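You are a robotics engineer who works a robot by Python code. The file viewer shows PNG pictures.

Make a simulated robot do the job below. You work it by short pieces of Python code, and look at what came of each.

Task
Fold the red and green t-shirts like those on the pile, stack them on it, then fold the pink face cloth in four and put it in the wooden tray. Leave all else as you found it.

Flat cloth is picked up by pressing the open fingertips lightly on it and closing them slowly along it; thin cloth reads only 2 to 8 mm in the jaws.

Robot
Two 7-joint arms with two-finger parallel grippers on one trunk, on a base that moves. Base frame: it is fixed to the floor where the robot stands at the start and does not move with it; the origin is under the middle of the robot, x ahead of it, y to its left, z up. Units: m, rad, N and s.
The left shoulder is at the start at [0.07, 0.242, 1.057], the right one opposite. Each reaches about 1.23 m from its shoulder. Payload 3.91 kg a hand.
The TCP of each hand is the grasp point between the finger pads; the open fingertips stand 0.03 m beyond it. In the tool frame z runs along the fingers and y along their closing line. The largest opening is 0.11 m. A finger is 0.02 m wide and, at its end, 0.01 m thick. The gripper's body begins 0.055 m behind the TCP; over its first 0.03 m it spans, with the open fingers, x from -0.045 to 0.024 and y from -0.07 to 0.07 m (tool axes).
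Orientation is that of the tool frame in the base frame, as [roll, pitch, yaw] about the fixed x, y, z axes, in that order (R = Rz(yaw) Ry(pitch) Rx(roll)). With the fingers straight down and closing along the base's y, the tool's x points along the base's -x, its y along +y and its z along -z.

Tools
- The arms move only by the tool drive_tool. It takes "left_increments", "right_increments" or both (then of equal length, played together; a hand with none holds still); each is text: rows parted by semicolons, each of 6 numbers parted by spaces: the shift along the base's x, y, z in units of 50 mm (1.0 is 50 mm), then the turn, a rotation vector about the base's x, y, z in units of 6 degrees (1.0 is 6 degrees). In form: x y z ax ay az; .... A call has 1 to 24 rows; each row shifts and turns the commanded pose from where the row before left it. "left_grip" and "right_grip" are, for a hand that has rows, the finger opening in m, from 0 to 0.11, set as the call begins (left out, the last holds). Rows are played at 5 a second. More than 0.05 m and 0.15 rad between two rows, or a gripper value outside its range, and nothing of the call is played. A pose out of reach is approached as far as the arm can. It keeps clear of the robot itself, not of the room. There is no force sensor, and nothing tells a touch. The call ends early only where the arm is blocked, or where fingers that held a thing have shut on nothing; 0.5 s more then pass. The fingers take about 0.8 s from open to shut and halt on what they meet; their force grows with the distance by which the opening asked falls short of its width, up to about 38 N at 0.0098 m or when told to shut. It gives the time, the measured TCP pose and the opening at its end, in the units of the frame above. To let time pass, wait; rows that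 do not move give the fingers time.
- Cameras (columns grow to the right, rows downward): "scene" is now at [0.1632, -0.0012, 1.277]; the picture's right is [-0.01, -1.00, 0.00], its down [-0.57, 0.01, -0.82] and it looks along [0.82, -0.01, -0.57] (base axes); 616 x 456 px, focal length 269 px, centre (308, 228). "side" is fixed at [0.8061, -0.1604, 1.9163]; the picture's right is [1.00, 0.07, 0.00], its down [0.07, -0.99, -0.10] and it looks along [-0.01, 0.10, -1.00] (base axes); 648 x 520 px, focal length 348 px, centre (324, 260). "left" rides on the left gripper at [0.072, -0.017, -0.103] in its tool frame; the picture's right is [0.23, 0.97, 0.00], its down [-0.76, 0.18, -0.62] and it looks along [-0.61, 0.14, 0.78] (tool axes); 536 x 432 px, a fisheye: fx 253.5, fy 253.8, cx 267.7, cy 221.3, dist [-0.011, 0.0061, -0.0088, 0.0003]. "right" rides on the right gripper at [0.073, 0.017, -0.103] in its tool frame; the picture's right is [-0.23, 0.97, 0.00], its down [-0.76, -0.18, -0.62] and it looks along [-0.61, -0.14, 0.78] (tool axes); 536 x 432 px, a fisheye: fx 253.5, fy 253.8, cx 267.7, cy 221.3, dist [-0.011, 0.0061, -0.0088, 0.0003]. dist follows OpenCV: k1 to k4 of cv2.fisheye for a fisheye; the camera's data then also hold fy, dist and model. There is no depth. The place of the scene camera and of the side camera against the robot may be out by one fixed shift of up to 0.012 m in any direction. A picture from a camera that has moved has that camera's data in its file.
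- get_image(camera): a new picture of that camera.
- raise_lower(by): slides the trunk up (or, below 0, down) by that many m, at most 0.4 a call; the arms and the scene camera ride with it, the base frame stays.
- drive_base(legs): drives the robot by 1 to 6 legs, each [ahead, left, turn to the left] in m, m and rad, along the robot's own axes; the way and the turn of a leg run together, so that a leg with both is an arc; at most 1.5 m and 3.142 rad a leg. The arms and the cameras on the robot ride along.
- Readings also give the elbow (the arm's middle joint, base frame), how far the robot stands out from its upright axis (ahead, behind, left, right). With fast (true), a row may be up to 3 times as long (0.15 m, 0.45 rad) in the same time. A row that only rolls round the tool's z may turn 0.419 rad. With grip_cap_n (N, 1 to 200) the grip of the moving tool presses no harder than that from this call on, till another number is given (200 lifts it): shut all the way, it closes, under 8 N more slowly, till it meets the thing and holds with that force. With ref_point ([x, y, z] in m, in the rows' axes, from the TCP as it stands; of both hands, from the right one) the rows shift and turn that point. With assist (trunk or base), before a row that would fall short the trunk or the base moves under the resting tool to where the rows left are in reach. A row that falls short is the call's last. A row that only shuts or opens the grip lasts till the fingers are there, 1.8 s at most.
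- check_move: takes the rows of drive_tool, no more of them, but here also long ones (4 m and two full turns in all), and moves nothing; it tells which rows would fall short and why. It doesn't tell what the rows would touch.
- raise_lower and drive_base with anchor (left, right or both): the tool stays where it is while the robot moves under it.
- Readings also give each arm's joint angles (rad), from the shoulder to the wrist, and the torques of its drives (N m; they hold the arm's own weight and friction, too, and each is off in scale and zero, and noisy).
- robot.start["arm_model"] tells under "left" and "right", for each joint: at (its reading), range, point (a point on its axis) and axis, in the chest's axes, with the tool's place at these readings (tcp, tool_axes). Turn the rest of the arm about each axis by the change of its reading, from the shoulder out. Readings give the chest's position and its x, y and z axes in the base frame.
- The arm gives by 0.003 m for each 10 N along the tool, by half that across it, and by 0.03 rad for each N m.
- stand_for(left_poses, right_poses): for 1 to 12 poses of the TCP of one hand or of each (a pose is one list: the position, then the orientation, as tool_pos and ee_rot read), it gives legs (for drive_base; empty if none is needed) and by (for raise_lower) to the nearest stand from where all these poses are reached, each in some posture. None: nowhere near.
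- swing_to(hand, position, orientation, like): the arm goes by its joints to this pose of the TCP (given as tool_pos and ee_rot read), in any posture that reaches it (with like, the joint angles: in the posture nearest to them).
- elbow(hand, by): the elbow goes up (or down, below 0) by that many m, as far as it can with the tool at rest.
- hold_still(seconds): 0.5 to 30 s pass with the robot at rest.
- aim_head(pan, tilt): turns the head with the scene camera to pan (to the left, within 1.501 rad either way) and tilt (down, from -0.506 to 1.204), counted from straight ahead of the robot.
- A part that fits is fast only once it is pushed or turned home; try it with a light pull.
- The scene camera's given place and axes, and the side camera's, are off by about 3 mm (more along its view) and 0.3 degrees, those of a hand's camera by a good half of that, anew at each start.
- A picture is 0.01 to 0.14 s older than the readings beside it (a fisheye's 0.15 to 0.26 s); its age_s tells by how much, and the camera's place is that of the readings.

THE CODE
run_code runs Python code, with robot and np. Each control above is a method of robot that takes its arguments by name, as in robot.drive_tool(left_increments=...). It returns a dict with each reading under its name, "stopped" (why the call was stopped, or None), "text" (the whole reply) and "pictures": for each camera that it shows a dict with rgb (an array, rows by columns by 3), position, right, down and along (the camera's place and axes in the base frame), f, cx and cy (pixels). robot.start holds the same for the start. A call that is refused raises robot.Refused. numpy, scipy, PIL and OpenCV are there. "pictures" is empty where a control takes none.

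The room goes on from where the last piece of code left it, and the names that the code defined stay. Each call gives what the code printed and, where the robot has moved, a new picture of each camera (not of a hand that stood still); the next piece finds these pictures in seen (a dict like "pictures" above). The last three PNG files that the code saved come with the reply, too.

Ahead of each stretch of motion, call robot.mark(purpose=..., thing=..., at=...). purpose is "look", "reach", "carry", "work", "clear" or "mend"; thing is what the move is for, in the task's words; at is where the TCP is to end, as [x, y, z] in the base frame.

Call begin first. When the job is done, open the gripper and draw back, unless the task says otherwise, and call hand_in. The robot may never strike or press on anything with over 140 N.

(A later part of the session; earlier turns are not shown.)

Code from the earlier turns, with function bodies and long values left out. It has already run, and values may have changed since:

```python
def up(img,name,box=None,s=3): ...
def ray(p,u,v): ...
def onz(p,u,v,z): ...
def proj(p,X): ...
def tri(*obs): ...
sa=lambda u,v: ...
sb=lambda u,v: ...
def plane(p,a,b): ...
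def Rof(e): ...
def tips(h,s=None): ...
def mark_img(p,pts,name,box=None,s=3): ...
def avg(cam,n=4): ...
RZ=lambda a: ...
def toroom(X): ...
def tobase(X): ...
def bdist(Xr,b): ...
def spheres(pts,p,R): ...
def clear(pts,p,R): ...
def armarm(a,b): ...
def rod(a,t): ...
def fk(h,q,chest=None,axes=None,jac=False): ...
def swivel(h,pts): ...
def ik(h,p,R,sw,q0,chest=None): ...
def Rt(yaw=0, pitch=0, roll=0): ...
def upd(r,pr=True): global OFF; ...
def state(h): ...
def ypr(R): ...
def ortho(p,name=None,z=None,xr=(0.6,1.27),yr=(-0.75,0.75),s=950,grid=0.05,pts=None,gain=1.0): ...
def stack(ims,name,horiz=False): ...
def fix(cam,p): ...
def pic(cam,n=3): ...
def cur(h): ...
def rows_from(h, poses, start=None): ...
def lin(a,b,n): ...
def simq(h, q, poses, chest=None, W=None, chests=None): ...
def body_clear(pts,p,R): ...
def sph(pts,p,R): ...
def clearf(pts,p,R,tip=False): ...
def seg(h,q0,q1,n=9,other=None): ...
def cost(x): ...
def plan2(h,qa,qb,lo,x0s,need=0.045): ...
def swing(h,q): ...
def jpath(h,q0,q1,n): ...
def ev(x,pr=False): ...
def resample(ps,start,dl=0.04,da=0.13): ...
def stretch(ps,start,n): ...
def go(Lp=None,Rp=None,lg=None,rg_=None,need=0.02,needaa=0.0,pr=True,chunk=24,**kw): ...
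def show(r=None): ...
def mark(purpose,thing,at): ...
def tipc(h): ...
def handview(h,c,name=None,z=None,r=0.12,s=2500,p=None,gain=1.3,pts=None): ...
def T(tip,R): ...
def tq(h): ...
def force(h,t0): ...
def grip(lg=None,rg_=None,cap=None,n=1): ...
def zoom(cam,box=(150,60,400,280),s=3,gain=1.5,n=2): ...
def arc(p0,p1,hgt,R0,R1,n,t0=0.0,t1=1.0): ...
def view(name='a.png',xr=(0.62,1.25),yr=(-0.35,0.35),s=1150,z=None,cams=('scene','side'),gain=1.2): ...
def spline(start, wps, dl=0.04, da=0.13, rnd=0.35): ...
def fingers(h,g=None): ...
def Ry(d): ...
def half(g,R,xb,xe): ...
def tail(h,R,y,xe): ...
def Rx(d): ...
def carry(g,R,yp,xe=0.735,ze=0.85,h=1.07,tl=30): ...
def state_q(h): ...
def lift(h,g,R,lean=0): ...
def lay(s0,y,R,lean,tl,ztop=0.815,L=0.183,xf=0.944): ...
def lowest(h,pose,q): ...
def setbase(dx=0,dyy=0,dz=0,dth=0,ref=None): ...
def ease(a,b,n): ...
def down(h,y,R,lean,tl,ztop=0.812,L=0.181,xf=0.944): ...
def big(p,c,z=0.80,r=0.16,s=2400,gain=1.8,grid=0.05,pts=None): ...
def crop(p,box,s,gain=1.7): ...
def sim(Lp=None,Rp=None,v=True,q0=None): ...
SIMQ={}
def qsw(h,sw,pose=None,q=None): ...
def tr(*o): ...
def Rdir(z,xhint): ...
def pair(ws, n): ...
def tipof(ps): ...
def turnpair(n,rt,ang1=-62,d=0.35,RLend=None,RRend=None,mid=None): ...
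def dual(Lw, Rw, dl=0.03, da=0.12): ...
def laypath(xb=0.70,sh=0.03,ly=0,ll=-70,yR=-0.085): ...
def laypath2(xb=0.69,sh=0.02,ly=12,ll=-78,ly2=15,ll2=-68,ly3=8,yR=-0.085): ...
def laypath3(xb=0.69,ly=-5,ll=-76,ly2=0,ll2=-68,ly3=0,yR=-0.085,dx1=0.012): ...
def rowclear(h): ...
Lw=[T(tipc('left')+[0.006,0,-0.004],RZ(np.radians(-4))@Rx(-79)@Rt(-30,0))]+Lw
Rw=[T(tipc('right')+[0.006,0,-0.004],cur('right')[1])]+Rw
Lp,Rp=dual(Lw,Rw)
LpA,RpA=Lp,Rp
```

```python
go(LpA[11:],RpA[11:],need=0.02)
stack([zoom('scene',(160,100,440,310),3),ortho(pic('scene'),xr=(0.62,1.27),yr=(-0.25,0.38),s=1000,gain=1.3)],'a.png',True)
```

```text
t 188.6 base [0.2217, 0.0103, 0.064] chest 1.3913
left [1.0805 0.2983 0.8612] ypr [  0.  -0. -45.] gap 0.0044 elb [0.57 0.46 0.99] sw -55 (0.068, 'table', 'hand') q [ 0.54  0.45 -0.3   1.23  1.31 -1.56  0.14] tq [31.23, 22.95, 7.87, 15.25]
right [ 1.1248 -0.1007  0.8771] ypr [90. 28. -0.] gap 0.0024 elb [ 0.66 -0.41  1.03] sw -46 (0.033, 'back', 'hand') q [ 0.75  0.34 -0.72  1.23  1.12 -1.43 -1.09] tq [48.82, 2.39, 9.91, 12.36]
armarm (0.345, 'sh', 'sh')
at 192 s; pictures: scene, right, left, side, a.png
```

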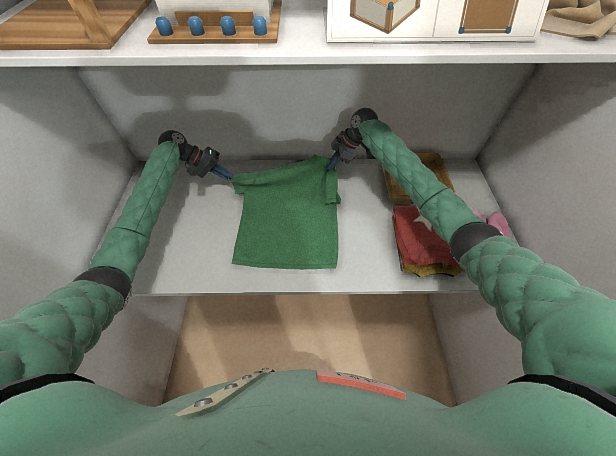

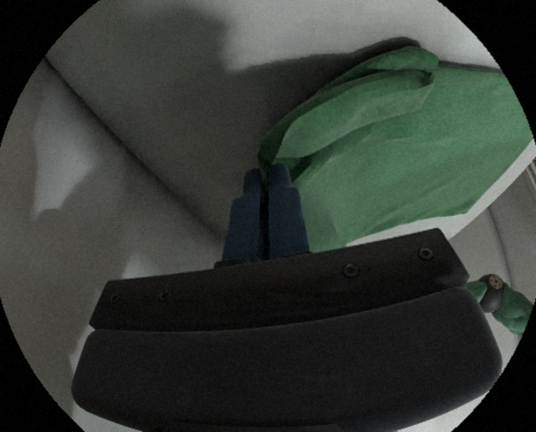

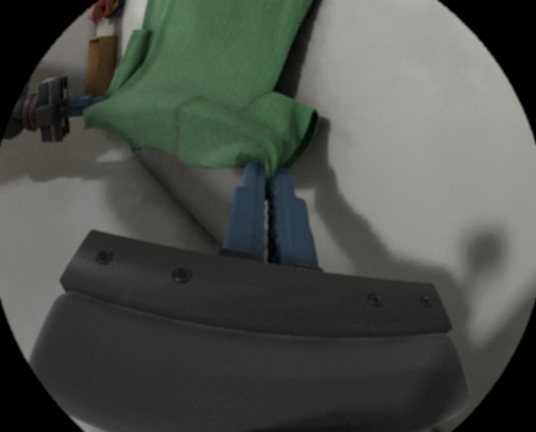

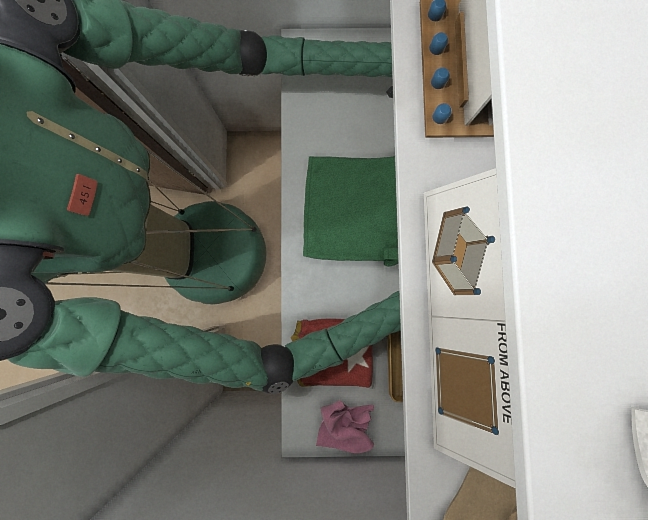

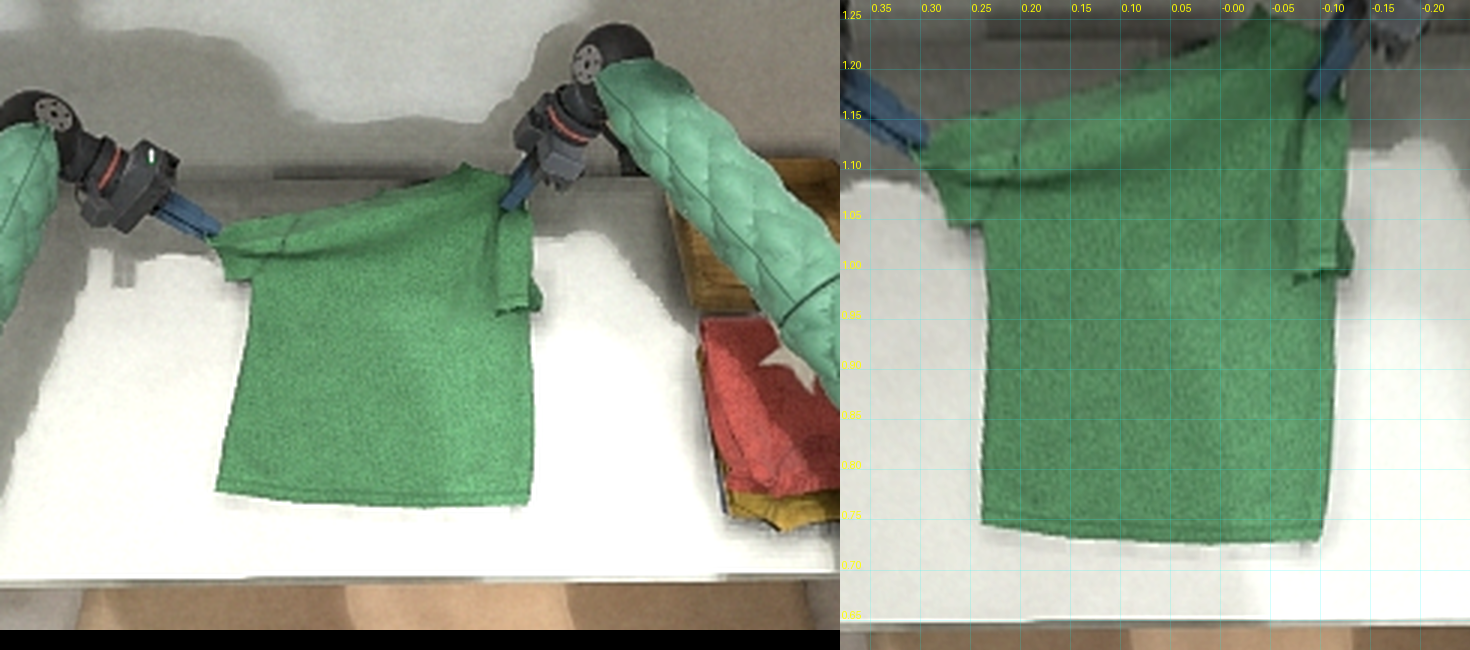

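```python
pS=pic('scene',4);pL=pic('left',2);pR=pic('right',2)
stack([crop(pS,(215,140,365,215),9,1.8)],'a.png')
stack([crop(pL,(40,20,340,200),3.5,1.8),crop(pR,(230,20,536,260),3,2.0)],'b.png')
```

```text
at 195 s; pictures: a.png, b.png
```

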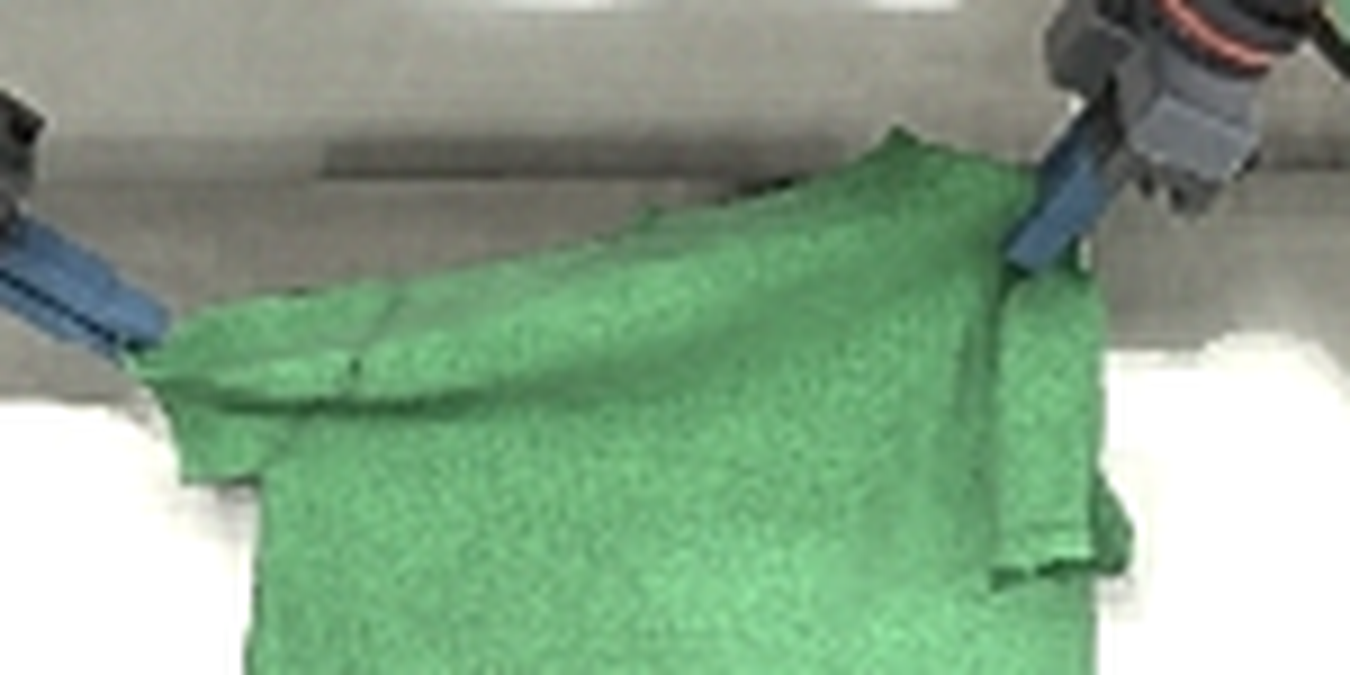

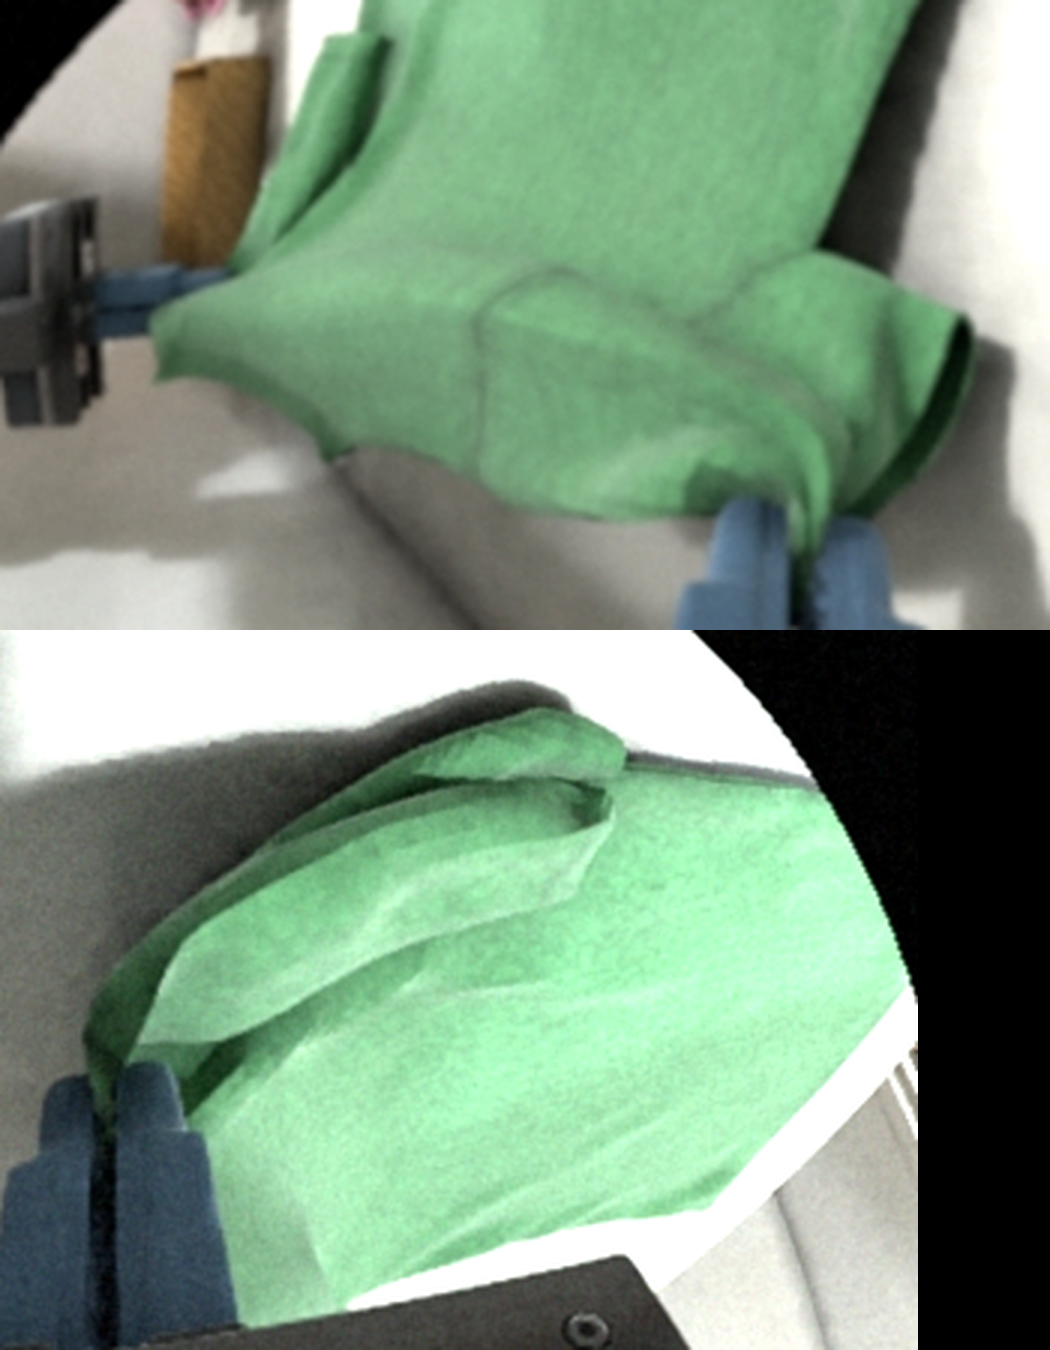

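```python
print('R neck',tr((pS,314.7,154.4),(pL,85.1,128)))
print('L neck',tr((pS,287,163.6),(pL,134.3,151.4)))
print('L seam top',tr((pS,215+400/9,140+283/9),(pL,40+478/3.5,20+482/3.5)))
print('L sleeve low corner',tr((pS,215+183/9,140+483/9),(pL,40+965/3.5,20+318/3.5)))
print('L armpit',tr((pS,215+262/9,140+478/9),(pL,40+815/3.5,20+250/3.5)))
print('R sleeve tip',tr((pS,215+1090/9,140+555/9),(pL,40+328/3.5,20+37/3.5)))
print(tipc('left'),tipc('right'))
```

```text
R neck (array([ 1.139, -0.036,  0.898]), [0.003, 0.003])
L neck (array([1.146, 0.071, 0.848]), [0.0046, 0.0046])
L seam top (array([1.11 , 0.174, 0.841]), [0.0046, 0.0046])
L sleeve low corner (array([1.04 , 0.266, 0.79 ]), [0.0023, 0.0023])
L armpit (array([1.036, 0.231, 0.798]), [0.0029, 0.0029])
R sleeve tip (array([ 0.992, -0.116,  0.803]), [0.0039, 0.0039])
[1.08055293 0.2772112  0.83990649] [ 1.12480056 -0.08667998  0.85055979]
at 195 s; pictures: none, as the robot has not moved
```

```python
RL=cur('left')[1];RR=cur('right')[1]
Lp=ease(cur('left'),T([1.093,0.305,0.801],RL),5);Rp=ease(cur('right'),T([1.136,-0.061,0.805],RR),5)
sim(Lp,Rp)
mark('work','green t-shirt',[1.093,0.32,0.82])
go(Lp,Rp,need=0.015)
pS=pic('scene',4);pL=pic('left',2);pR=pic('right',2)
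stack([crop(pS,(215,140,365,215),7,1.8),crop(pL,(40,20,340,200),3.5,1.8)],'a.png')
```

```text
left n 5 clear (0.029, 'table', 'hand', 4) body 0.18 err 0.000 lim q6 0.44 q [ 0.57  0.45 -0.3   1.09  1.31 -1.55  0.04] elb [0.59 0.46 1.  ] sw -55
right n 5 clear (0.022, 'back', 'hand', 4) body 0.16 err 0.000 lim q6 0.58 q [ 0.76  0.28 -0.74  1.1   1.1  -1.37 -1.14] elb [ 0.67 -0.37  1.03] sw -47
armarm (0.345, 'sh', 'sh', 0)
t 196.6 base [0.2217, 0.0103, 0.064] chest 1.3913
left [1.0914 0.3271 0.8224] ypr [  0.  -0. -45.] gap 0.0044 elb [0.58 0.46 1.  ] sw -55 (0.029, 'table', 'hand') q [ 0.56  0.45 -0.3   1.1   1.31 -1.54  0.04] tq [32.54, 23.02, 7.45, 14.26]
right [ 1.1358 -0.0758  0.8326] ypr [90. 28. -0.] gap 0.0024 elb [ 0.67 -0.38  1.03] sw -47 (0.022, 'back', 'hand') q [ 0.76  0.28 -0.74  1.11  1.09 -1.37 -1.14] tq [49.09, -0.44, 8.72, 12.12]
armarm (0.345, 'sh', 'sh')
at 197 s; pictures: scene, right, left, side, a.png
```

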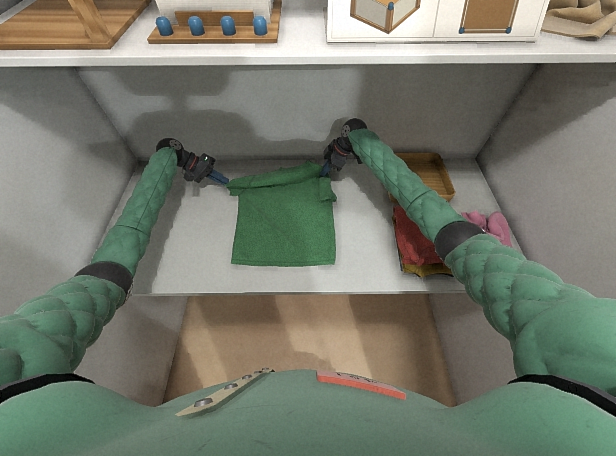

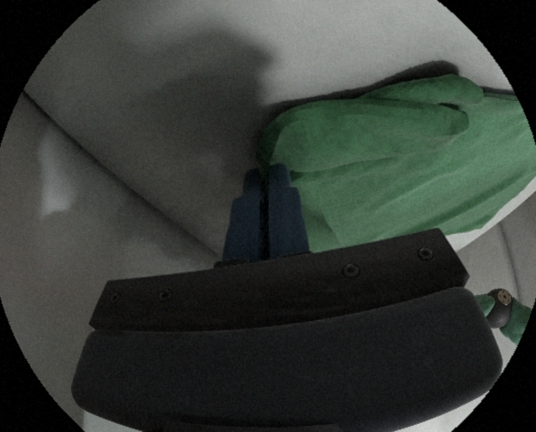

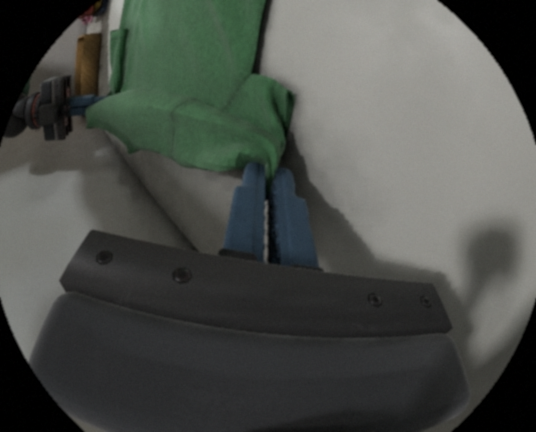

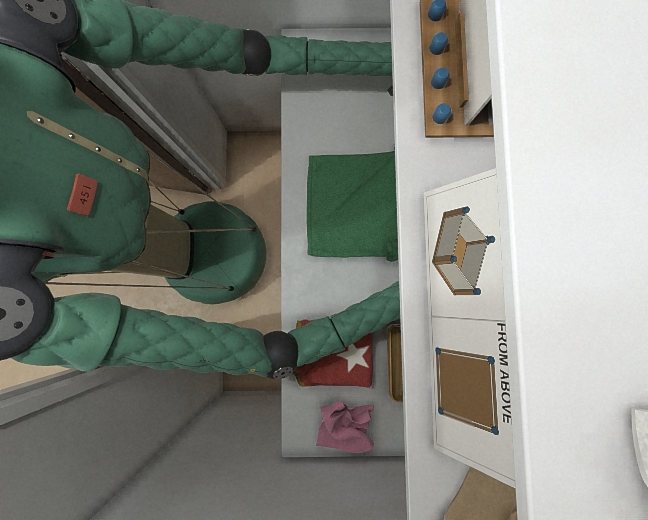

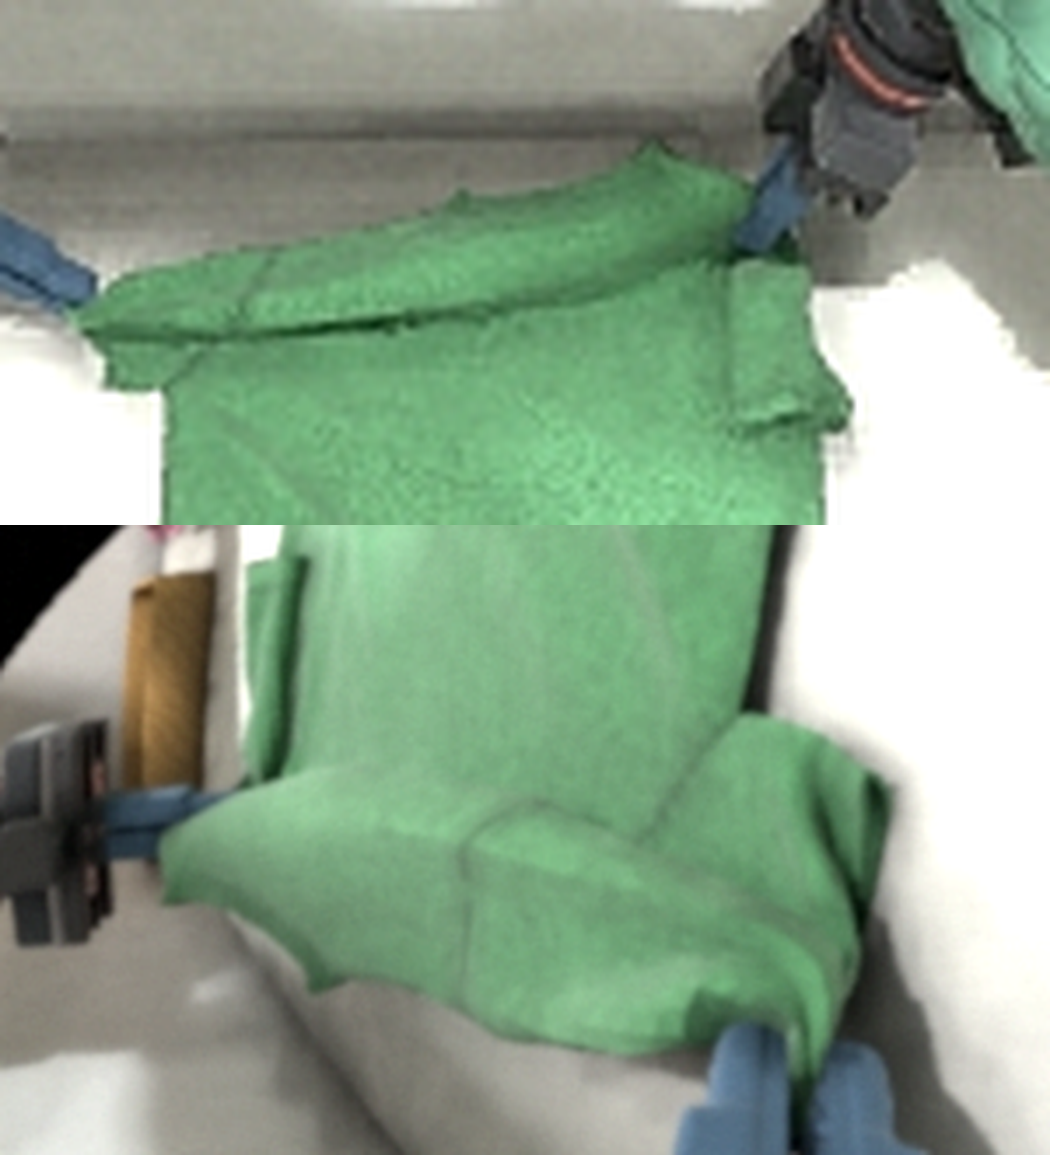

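```python
mark('clear','green t-shirt',[1.07,0.36,0.92])
grip(0.028,0.028)
Lp=spline(cur('left'),[T([1.093,0.335,0.835],RL),T([1.075,0.33,0.89],Rt(0,5,-25))],dl=0.025)
Rp=spline(cur('right'),[T([1.134,-0.085,0.85],RR),T([1.09,-0.13,0.90],Rt(70,15,5))],dl=0.025)
n=max(len(Lp),len(Rp));Lp=stretch(Lp,cur('left'),n);Rp=stretch(Rp,cur('right'),n)
sim(Lp,Rp)
go(Lp,Rp,need=0.015)
pS=pic('scene',4);pL=pic('left',2);pR=pic('right',2)
stack([crop(pS,(215,140,365,275),5,1.6),ortho(pS,xr=(0.62,1.27),yr=(-0.25,0.38),s=1030,gain=1.4)],'a.png',True)
```

```text
t 197.8 gaps 0.0284 0.0286 None
left n 6 clear (0.043, 'table', 'hand', 0) body 0.18 err 0.000 lim q6 0.41 q [ 0.56  0.57 -0.39  1.42  1.1  -1.59  0.27] elb [0.57 0.52 1.02] sw -48
right n 6 clear (0.024, 'back', 'hand', 0) body 0.16 err 0.000 lim q6 0.39 q [ 0.76  0.42 -0.74  1.42  0.99 -1.62 -0.61] elb [ 0.66 -0.44  1.05] sw -44
armarm (0.345, 'sh', 'sh', 0)
t 199.5 base [0.2217, 0.0103, 0.064] chest 1.3913
left [1.0724 0.3427 0.9177] ypr [  0.   5. -25.] gap 0.0284 elb [0.56 0.52 1.02] sw -48 (0.08, 'ljamb', 'up') q [ 0.56  0.57 -0.38  1.43  1.09 -1.58  0.27] tq [30.66, 24.7, 10.8, 13.66]
right [ 1.0895 -0.1383  0.9295] ypr [70. 15.  5.] gap 0.0286 elb [ 0.65 -0.45  1.04] sw -44 (0.068, 'back', 'hand') q [ 0.75  0.42 -0.73  1.42  0.98 -1.61 -0.61] tq [47.27, 3.09, 10.71, 10.72]
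armarm (0.345, 'sh', 'sh')
at 199 s; pictures: scene, right, left, side, a.png
```

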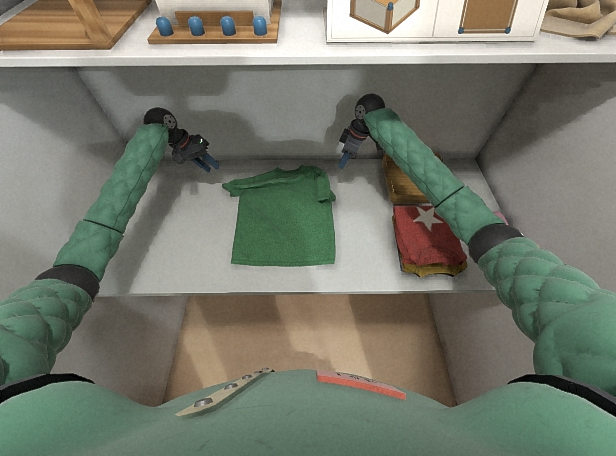

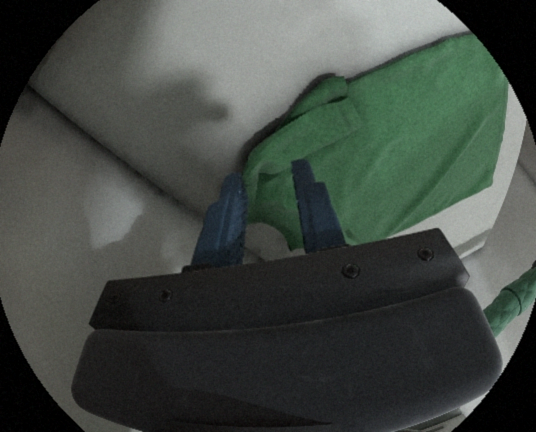

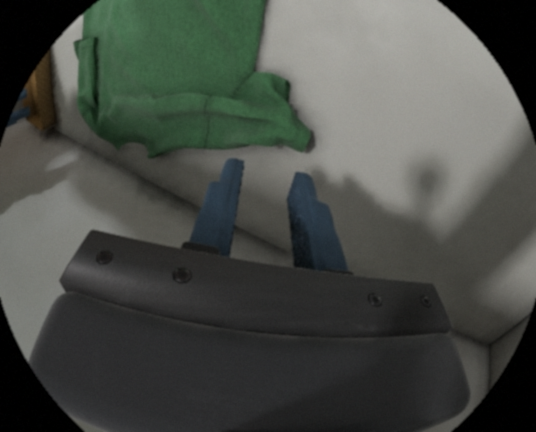

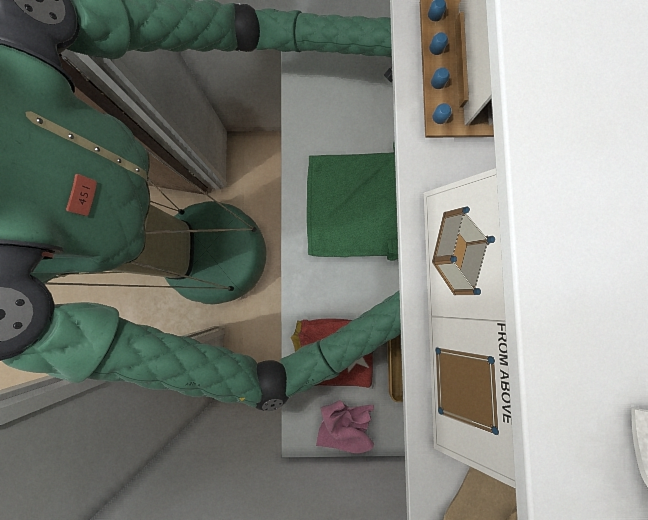

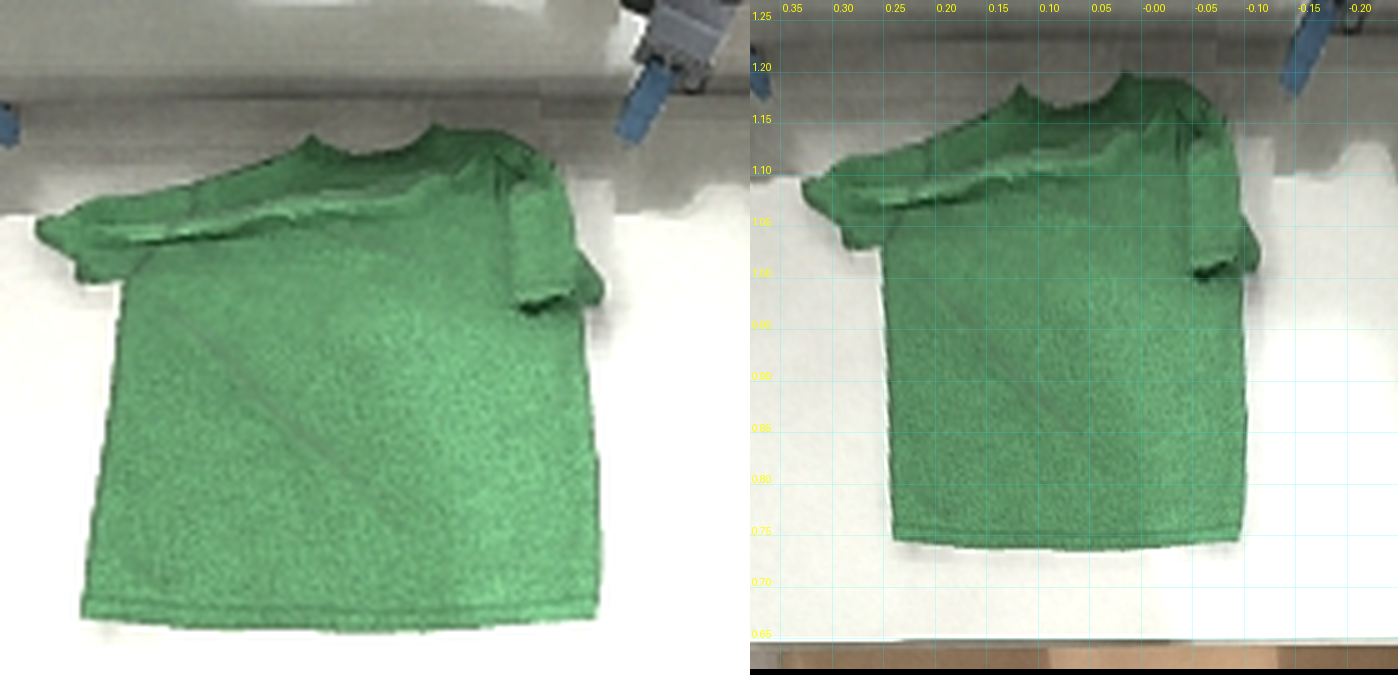

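```python
stack([ortho(pL,xr=(0.95,1.25),yr=(-0.15,0.36),s=2400,gain=1.9,z=0.79),ortho(pS,xr=(0.95,1.25),yr=(-0.15,0.36),s=2400,gain=1.7,z=0.79)],'a.png')
stack([ortho(pR,xr=(0.95,1.25),yr=(-0.2,0.1),s=2600,gain=1.9,z=0.795),crop(pR,(225,55,405,255),3.9,1.9)],'b.png',True)
crop(pL,(60,20,330,170),4.5,1.9).save('c.png')
```

```text
at 199 s; pictures: a.png, b.png, c.png
```

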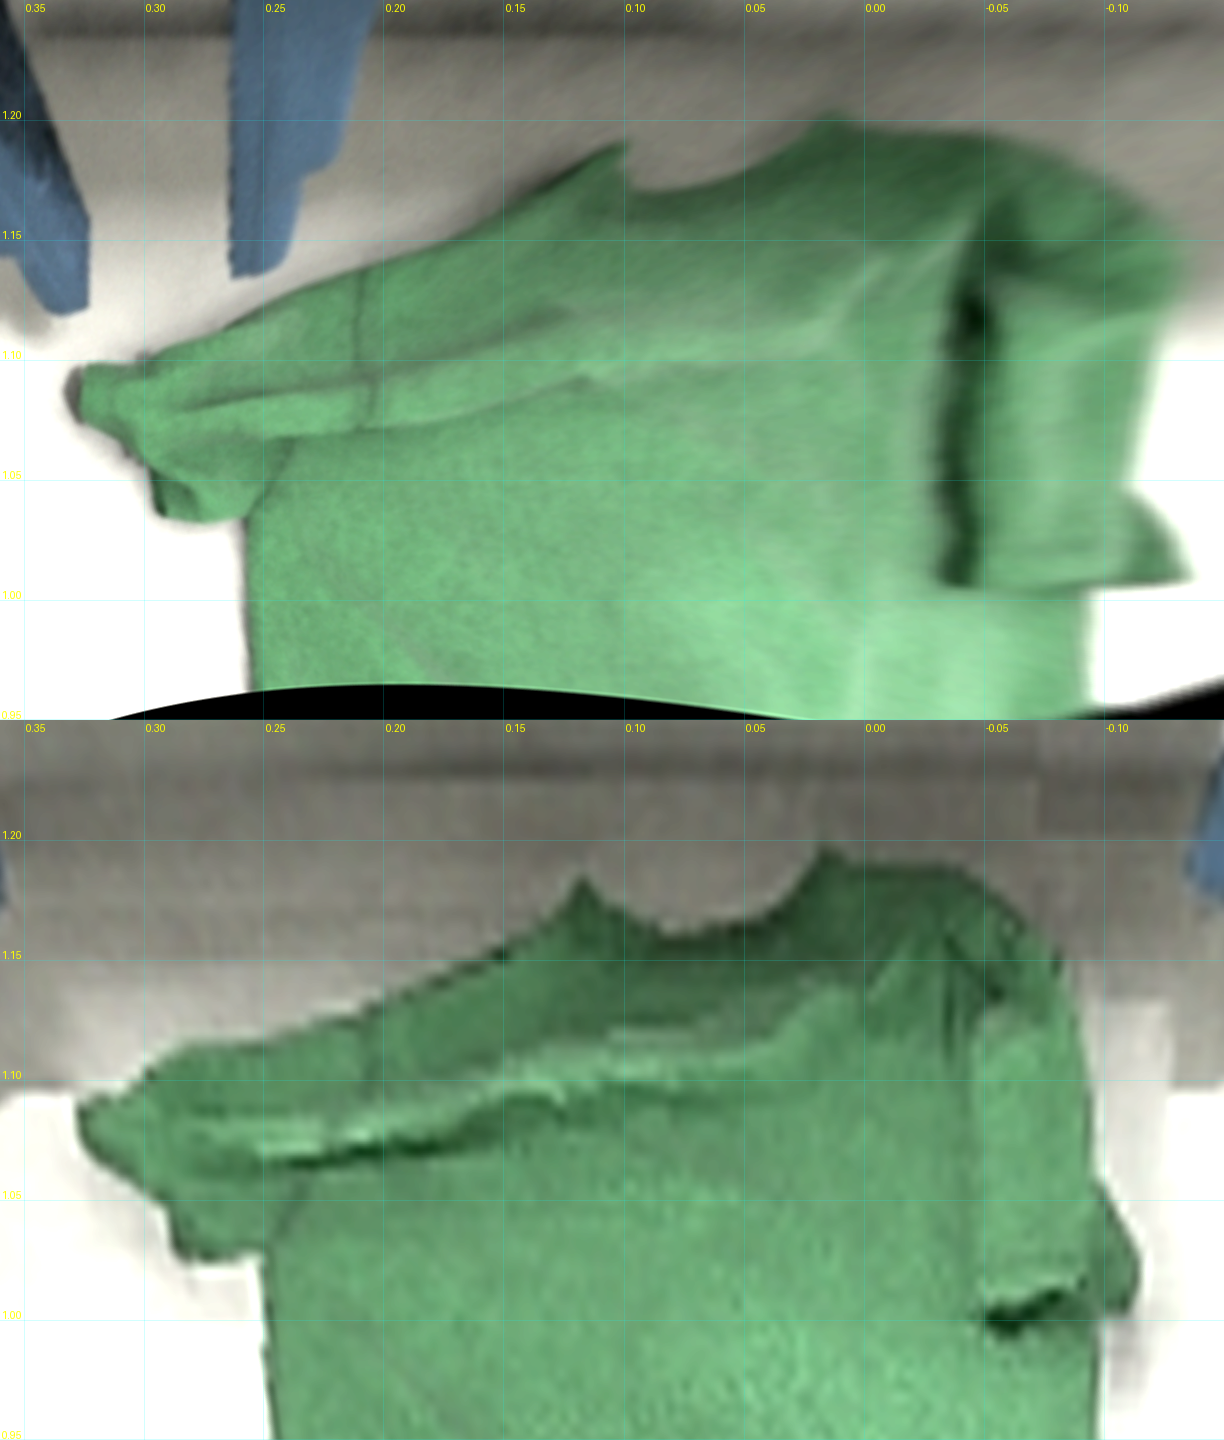

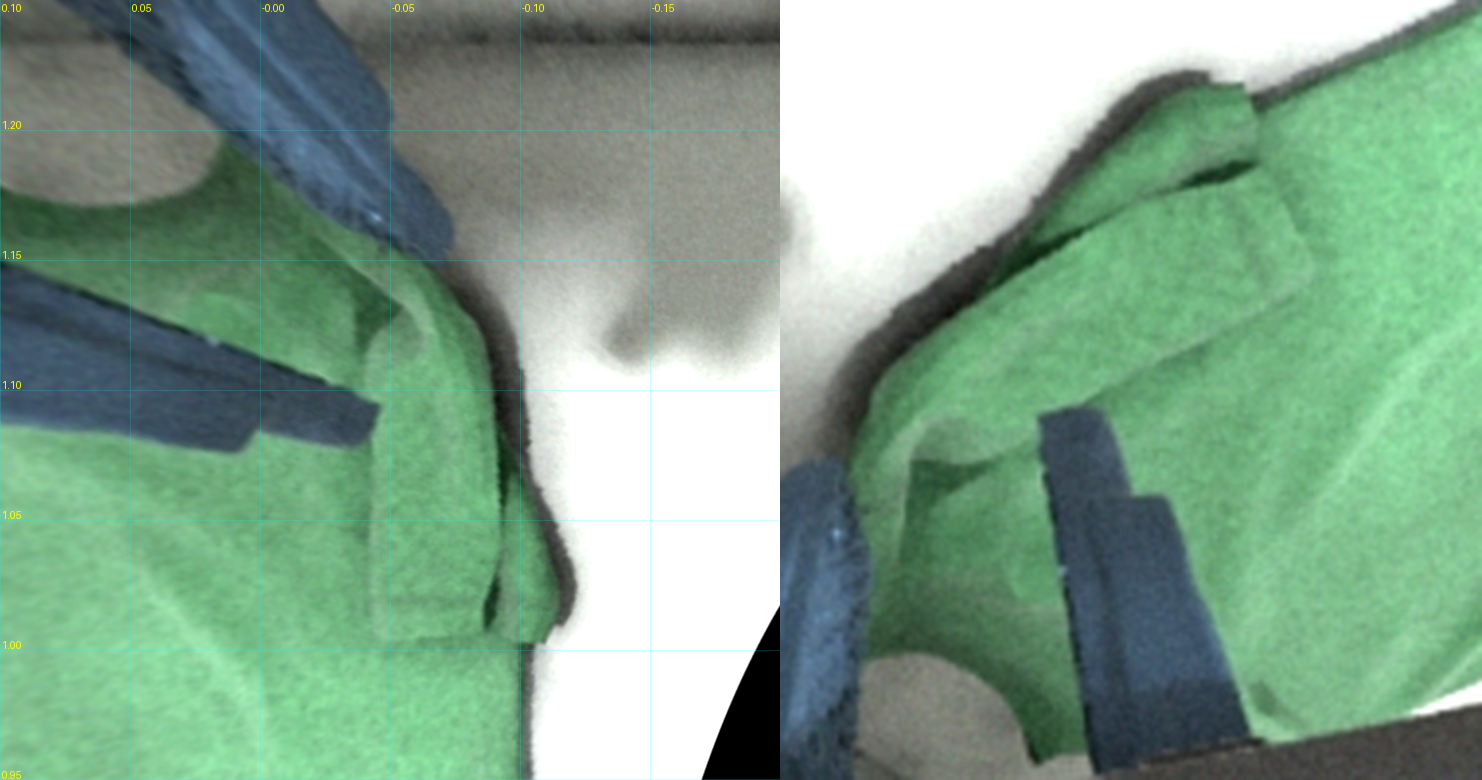

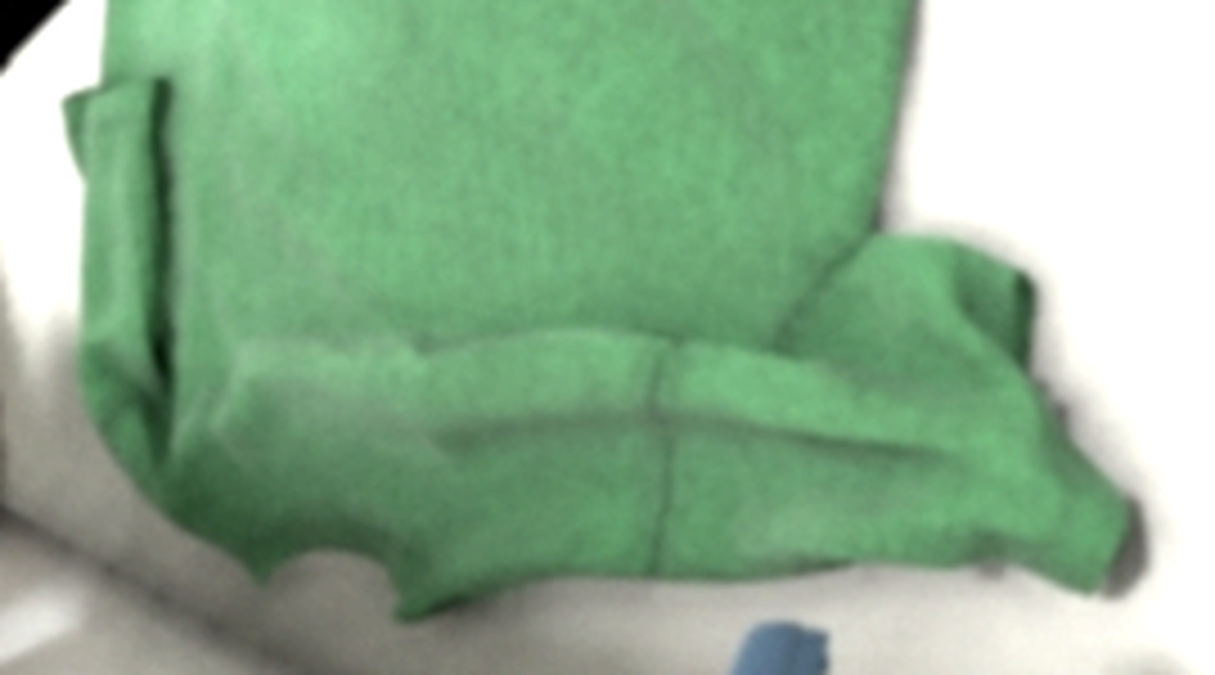

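```python
pS0,pL0,pR0=pS,pL,pR
print('cuff inner',tr((pS,215+520/5,140+303/5),(pR,225+(1310-780)/3.9,55+272/3.9)))
print('cuff tip',tr((pS,215+574/5,140+291/5),(pR,225+(1255-780)/3.9,55+168/3.9)))
print('cuff tip L',tr((pL,60+105/4.5,20+88/4.5),(pR,225+(1255-780)/3.9,55+168/3.9)))
print('cuff inner L',tr((pL,60+155/4.5,20+78/4.5),(pR,225+(1310-780)/3.9,55+272/3.9)))
print('bulge L',tr((pL,60+66/4.5,20+102/4.5),(pR,225+(1240-780)/3.9,55+86/3.9)))
RLp=Rt(16,14);RRp=Rt(5,10,0)
Lp=spline(cur('left'),[T([1.105,0.24,0.87],RLp),T([1.118,0.208,0.83],RLp)],dl=0.025)
Rp=spline(cur('right'),[T([1.04,-0.09,0.885],Rt(20,10,0)),T([1.028,-0.078,0.85],RRp)],dl=0.025)
n=max(len(Lp),len(Rp));Lp=stretch(Lp,cur('left'),n);Rp=stretch(Rp,cur('right'),n)
sim(Lp,Rp)
```

```text
cuff inner (array([ 1.003, -0.05 ,  0.794]), [0.004, 0.004])
cuff tip (array([ 1.008, -0.091,  0.8  ]), [0.0024, 0.0024])
cuff tip L (array([ 1.007, -0.083,  0.792]), [0.0006, 0.0006])
cuff inner L (array([ 1.005, -0.042,  0.79 ]), [0.0006, 0.0006])
bulge L (array([ 1.007, -0.11 ,  0.798]), [0.0029, 0.0029])
left n 9 clear (0.082, 'ljamb', 'up', 0) body 0.16 err 0.000 lim q6 0.41 q [ 0.64  0.39 -0.65  1.4   0.49 -1.56  0.79] elb [0.62 0.42 1.  ] sw -48
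right n 9 clear (0.078, 'rjamb', 'sh', 0) body 0.13 err 0.000 lim q6 0.29 q [ 0.56  0.28 -0.68  1.6   0.47 -1.72  0.58] elb [ 0.59 -0.38  0.96] sw -55
armarm (0.148, 'cam', 'hand', 8)
at 199 s; pictures: none, as the robot has not moved
```

```python
mark('reach','green t-shirt',[1.028,-0.078,0.83])
go(Lp,Rp,lg=0.088,rg_=0.028)
pS=pic('scene',4);pL=pic('left',2);pR=pic('right',2)
stack([handview('left',[1.11,0.21],p=pL,z=0.792,r=0.13,s=2600,gain=1.9,pts=fingers('left')),handview('right',[1.07,-0.08],p=pR,z=0.798,r=0.13,s=2600,gain=1.9,pts=fingers('right'))],'a.png',True)
crop(pR,(150,40,400,240),4,1.9).save('b.png')
```

```text
t 201.7 base [0.2217, 0.0103, 0.064] chest 1.3914
left [1.1112 0.2055 0.8595] ypr [16. 14. -0.] gap 0.0882 elb [0.61 0.42 1.  ] sw -49 (0.089, 'back', 'hand') q [ 0.64  0.39 -0.65  1.41  0.48 -1.56  0.78] tq [33.04, 11.01, 10.32, 14.07]
right [ 1.0229 -0.078   0.8788] ypr [ 5. 10. -0.] gap 0.0286 elb [ 0.59 -0.38  0.96] sw -55 (0.078, 'rjamb', 'sh') q [ 0.56  0.28 -0.68  1.6   0.47 -1.71  0.58] tq [41.19, -1.49, 7.39, 13.07]
armarm (0.148, 'hand', 'hand')
at 202 s; pictures: scene, right, left, side, a.png, b.png
```

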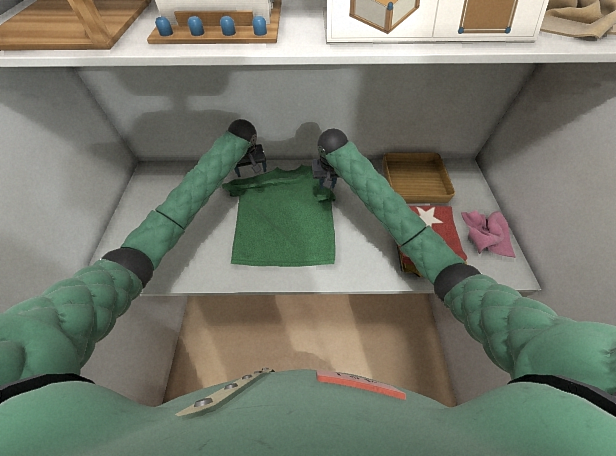

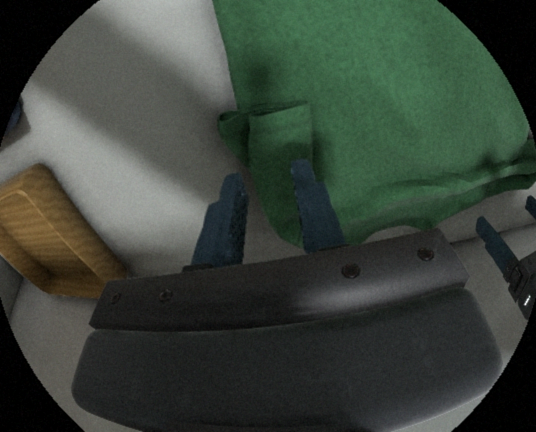

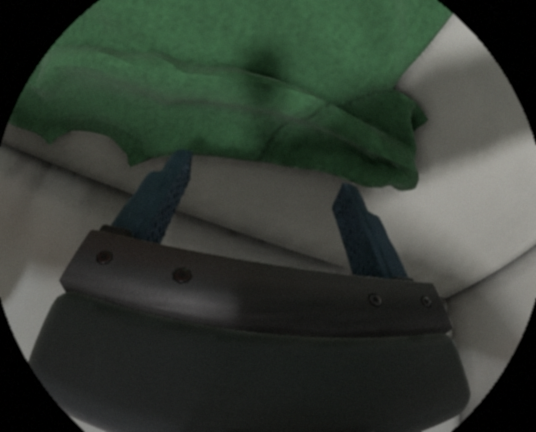

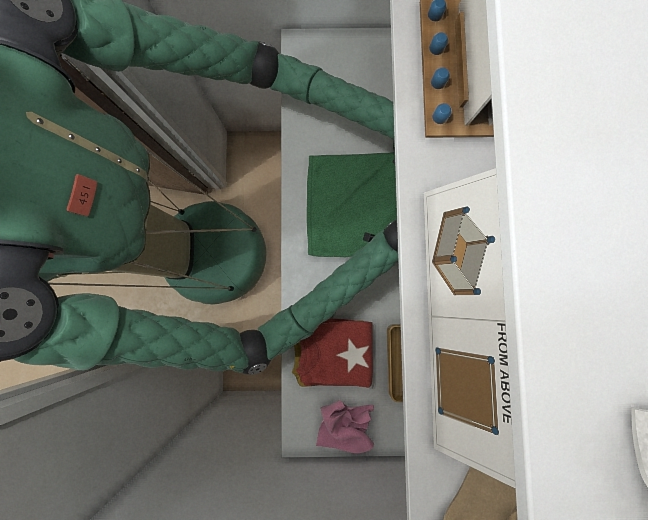

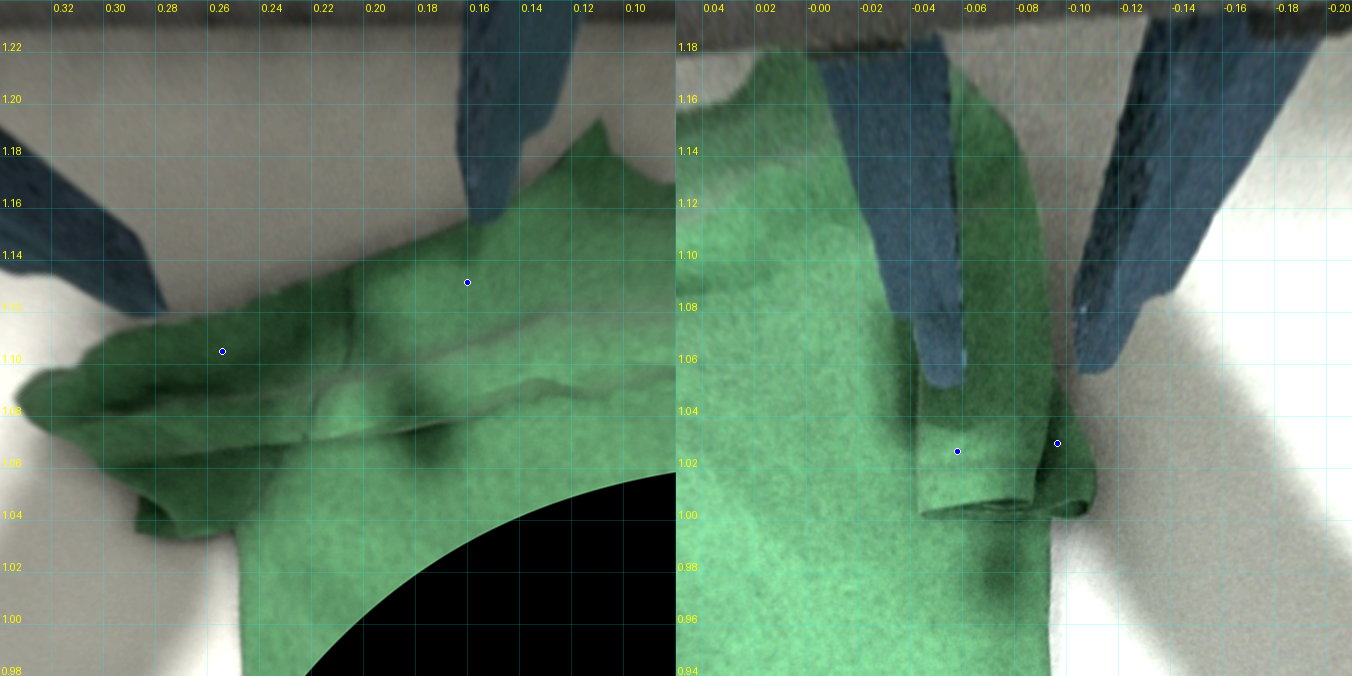

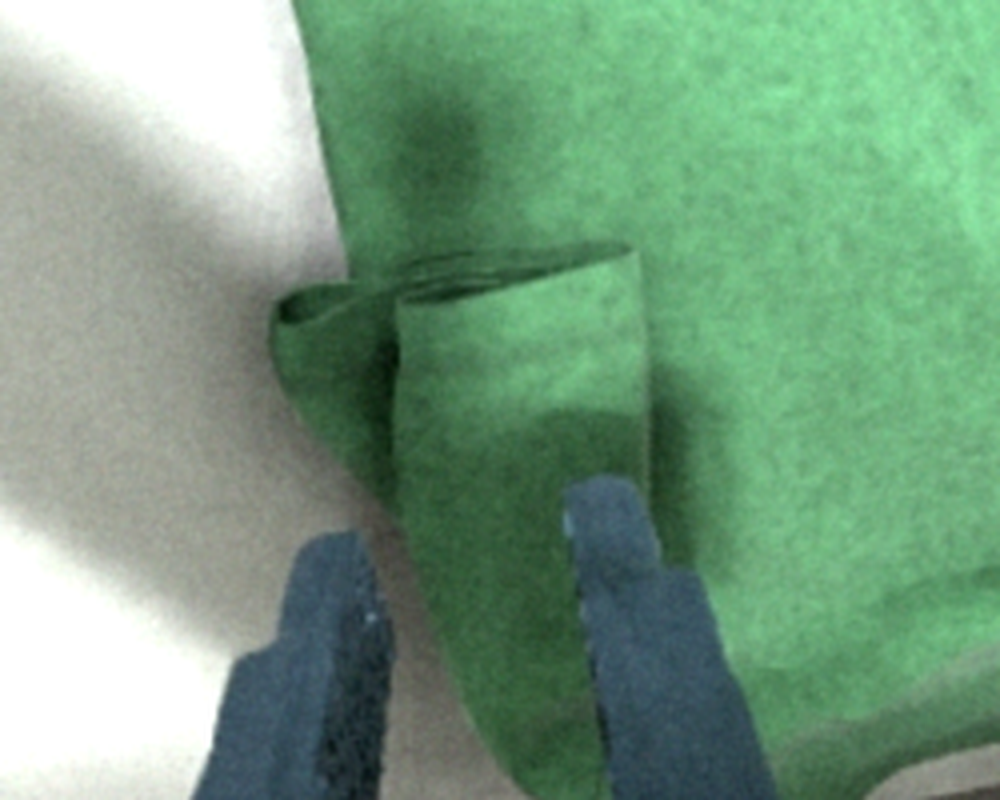

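```python
c=lambda u,v:(pR,150+u/4,40+v/4)
o=lambda u,v:(pR0,225+(u-780)/3.9,55+v/3.9)
print('tip',tr(c(398,303),o(1255,168)))
print('inner',tr(c(638,252),o(1310,272)))
print('bulge',tr(c(283,322),o(1240,86)))
print('tip L',tr(c(398,303),(pL0,60+105/4.5,20+88/4.5)))
print('inner L',tr(c(638,252),(pL0,60+155/4.5,20+78/4.5)))
print('bulge L',tr(c(280,322),(pL0,60+66/4.5,20+102/4.5)))
stack([ortho(p,z=z,xr=(0.98,1.18),yr=(-0.14,-0.02),s=2200,grid=0.02,gain=1.9) for z in(0.795,0.81) for p in(pR,pR0,pL0)],'a.png',True)
```

```text
tip (array([ 1.008, -0.086,  0.796]), [0.0004, 0.0004])
inner (array([ 1.005, -0.043,  0.792]), [0.0008, 0.0008])
bulge (array([ 1.005, -0.109,  0.798]), [0.002, 0.002])
tip L (array([ 1.008, -0.087,  0.791]), [0.0017, 0.0017])
inner L (array([ 1.006, -0.042,  0.791]), [0.0002, 0.0002])
bulge L (array([ 1.008, -0.109,  0.798]), [0.0014, 0.0014])
at 202 s; pictures: a.png
```

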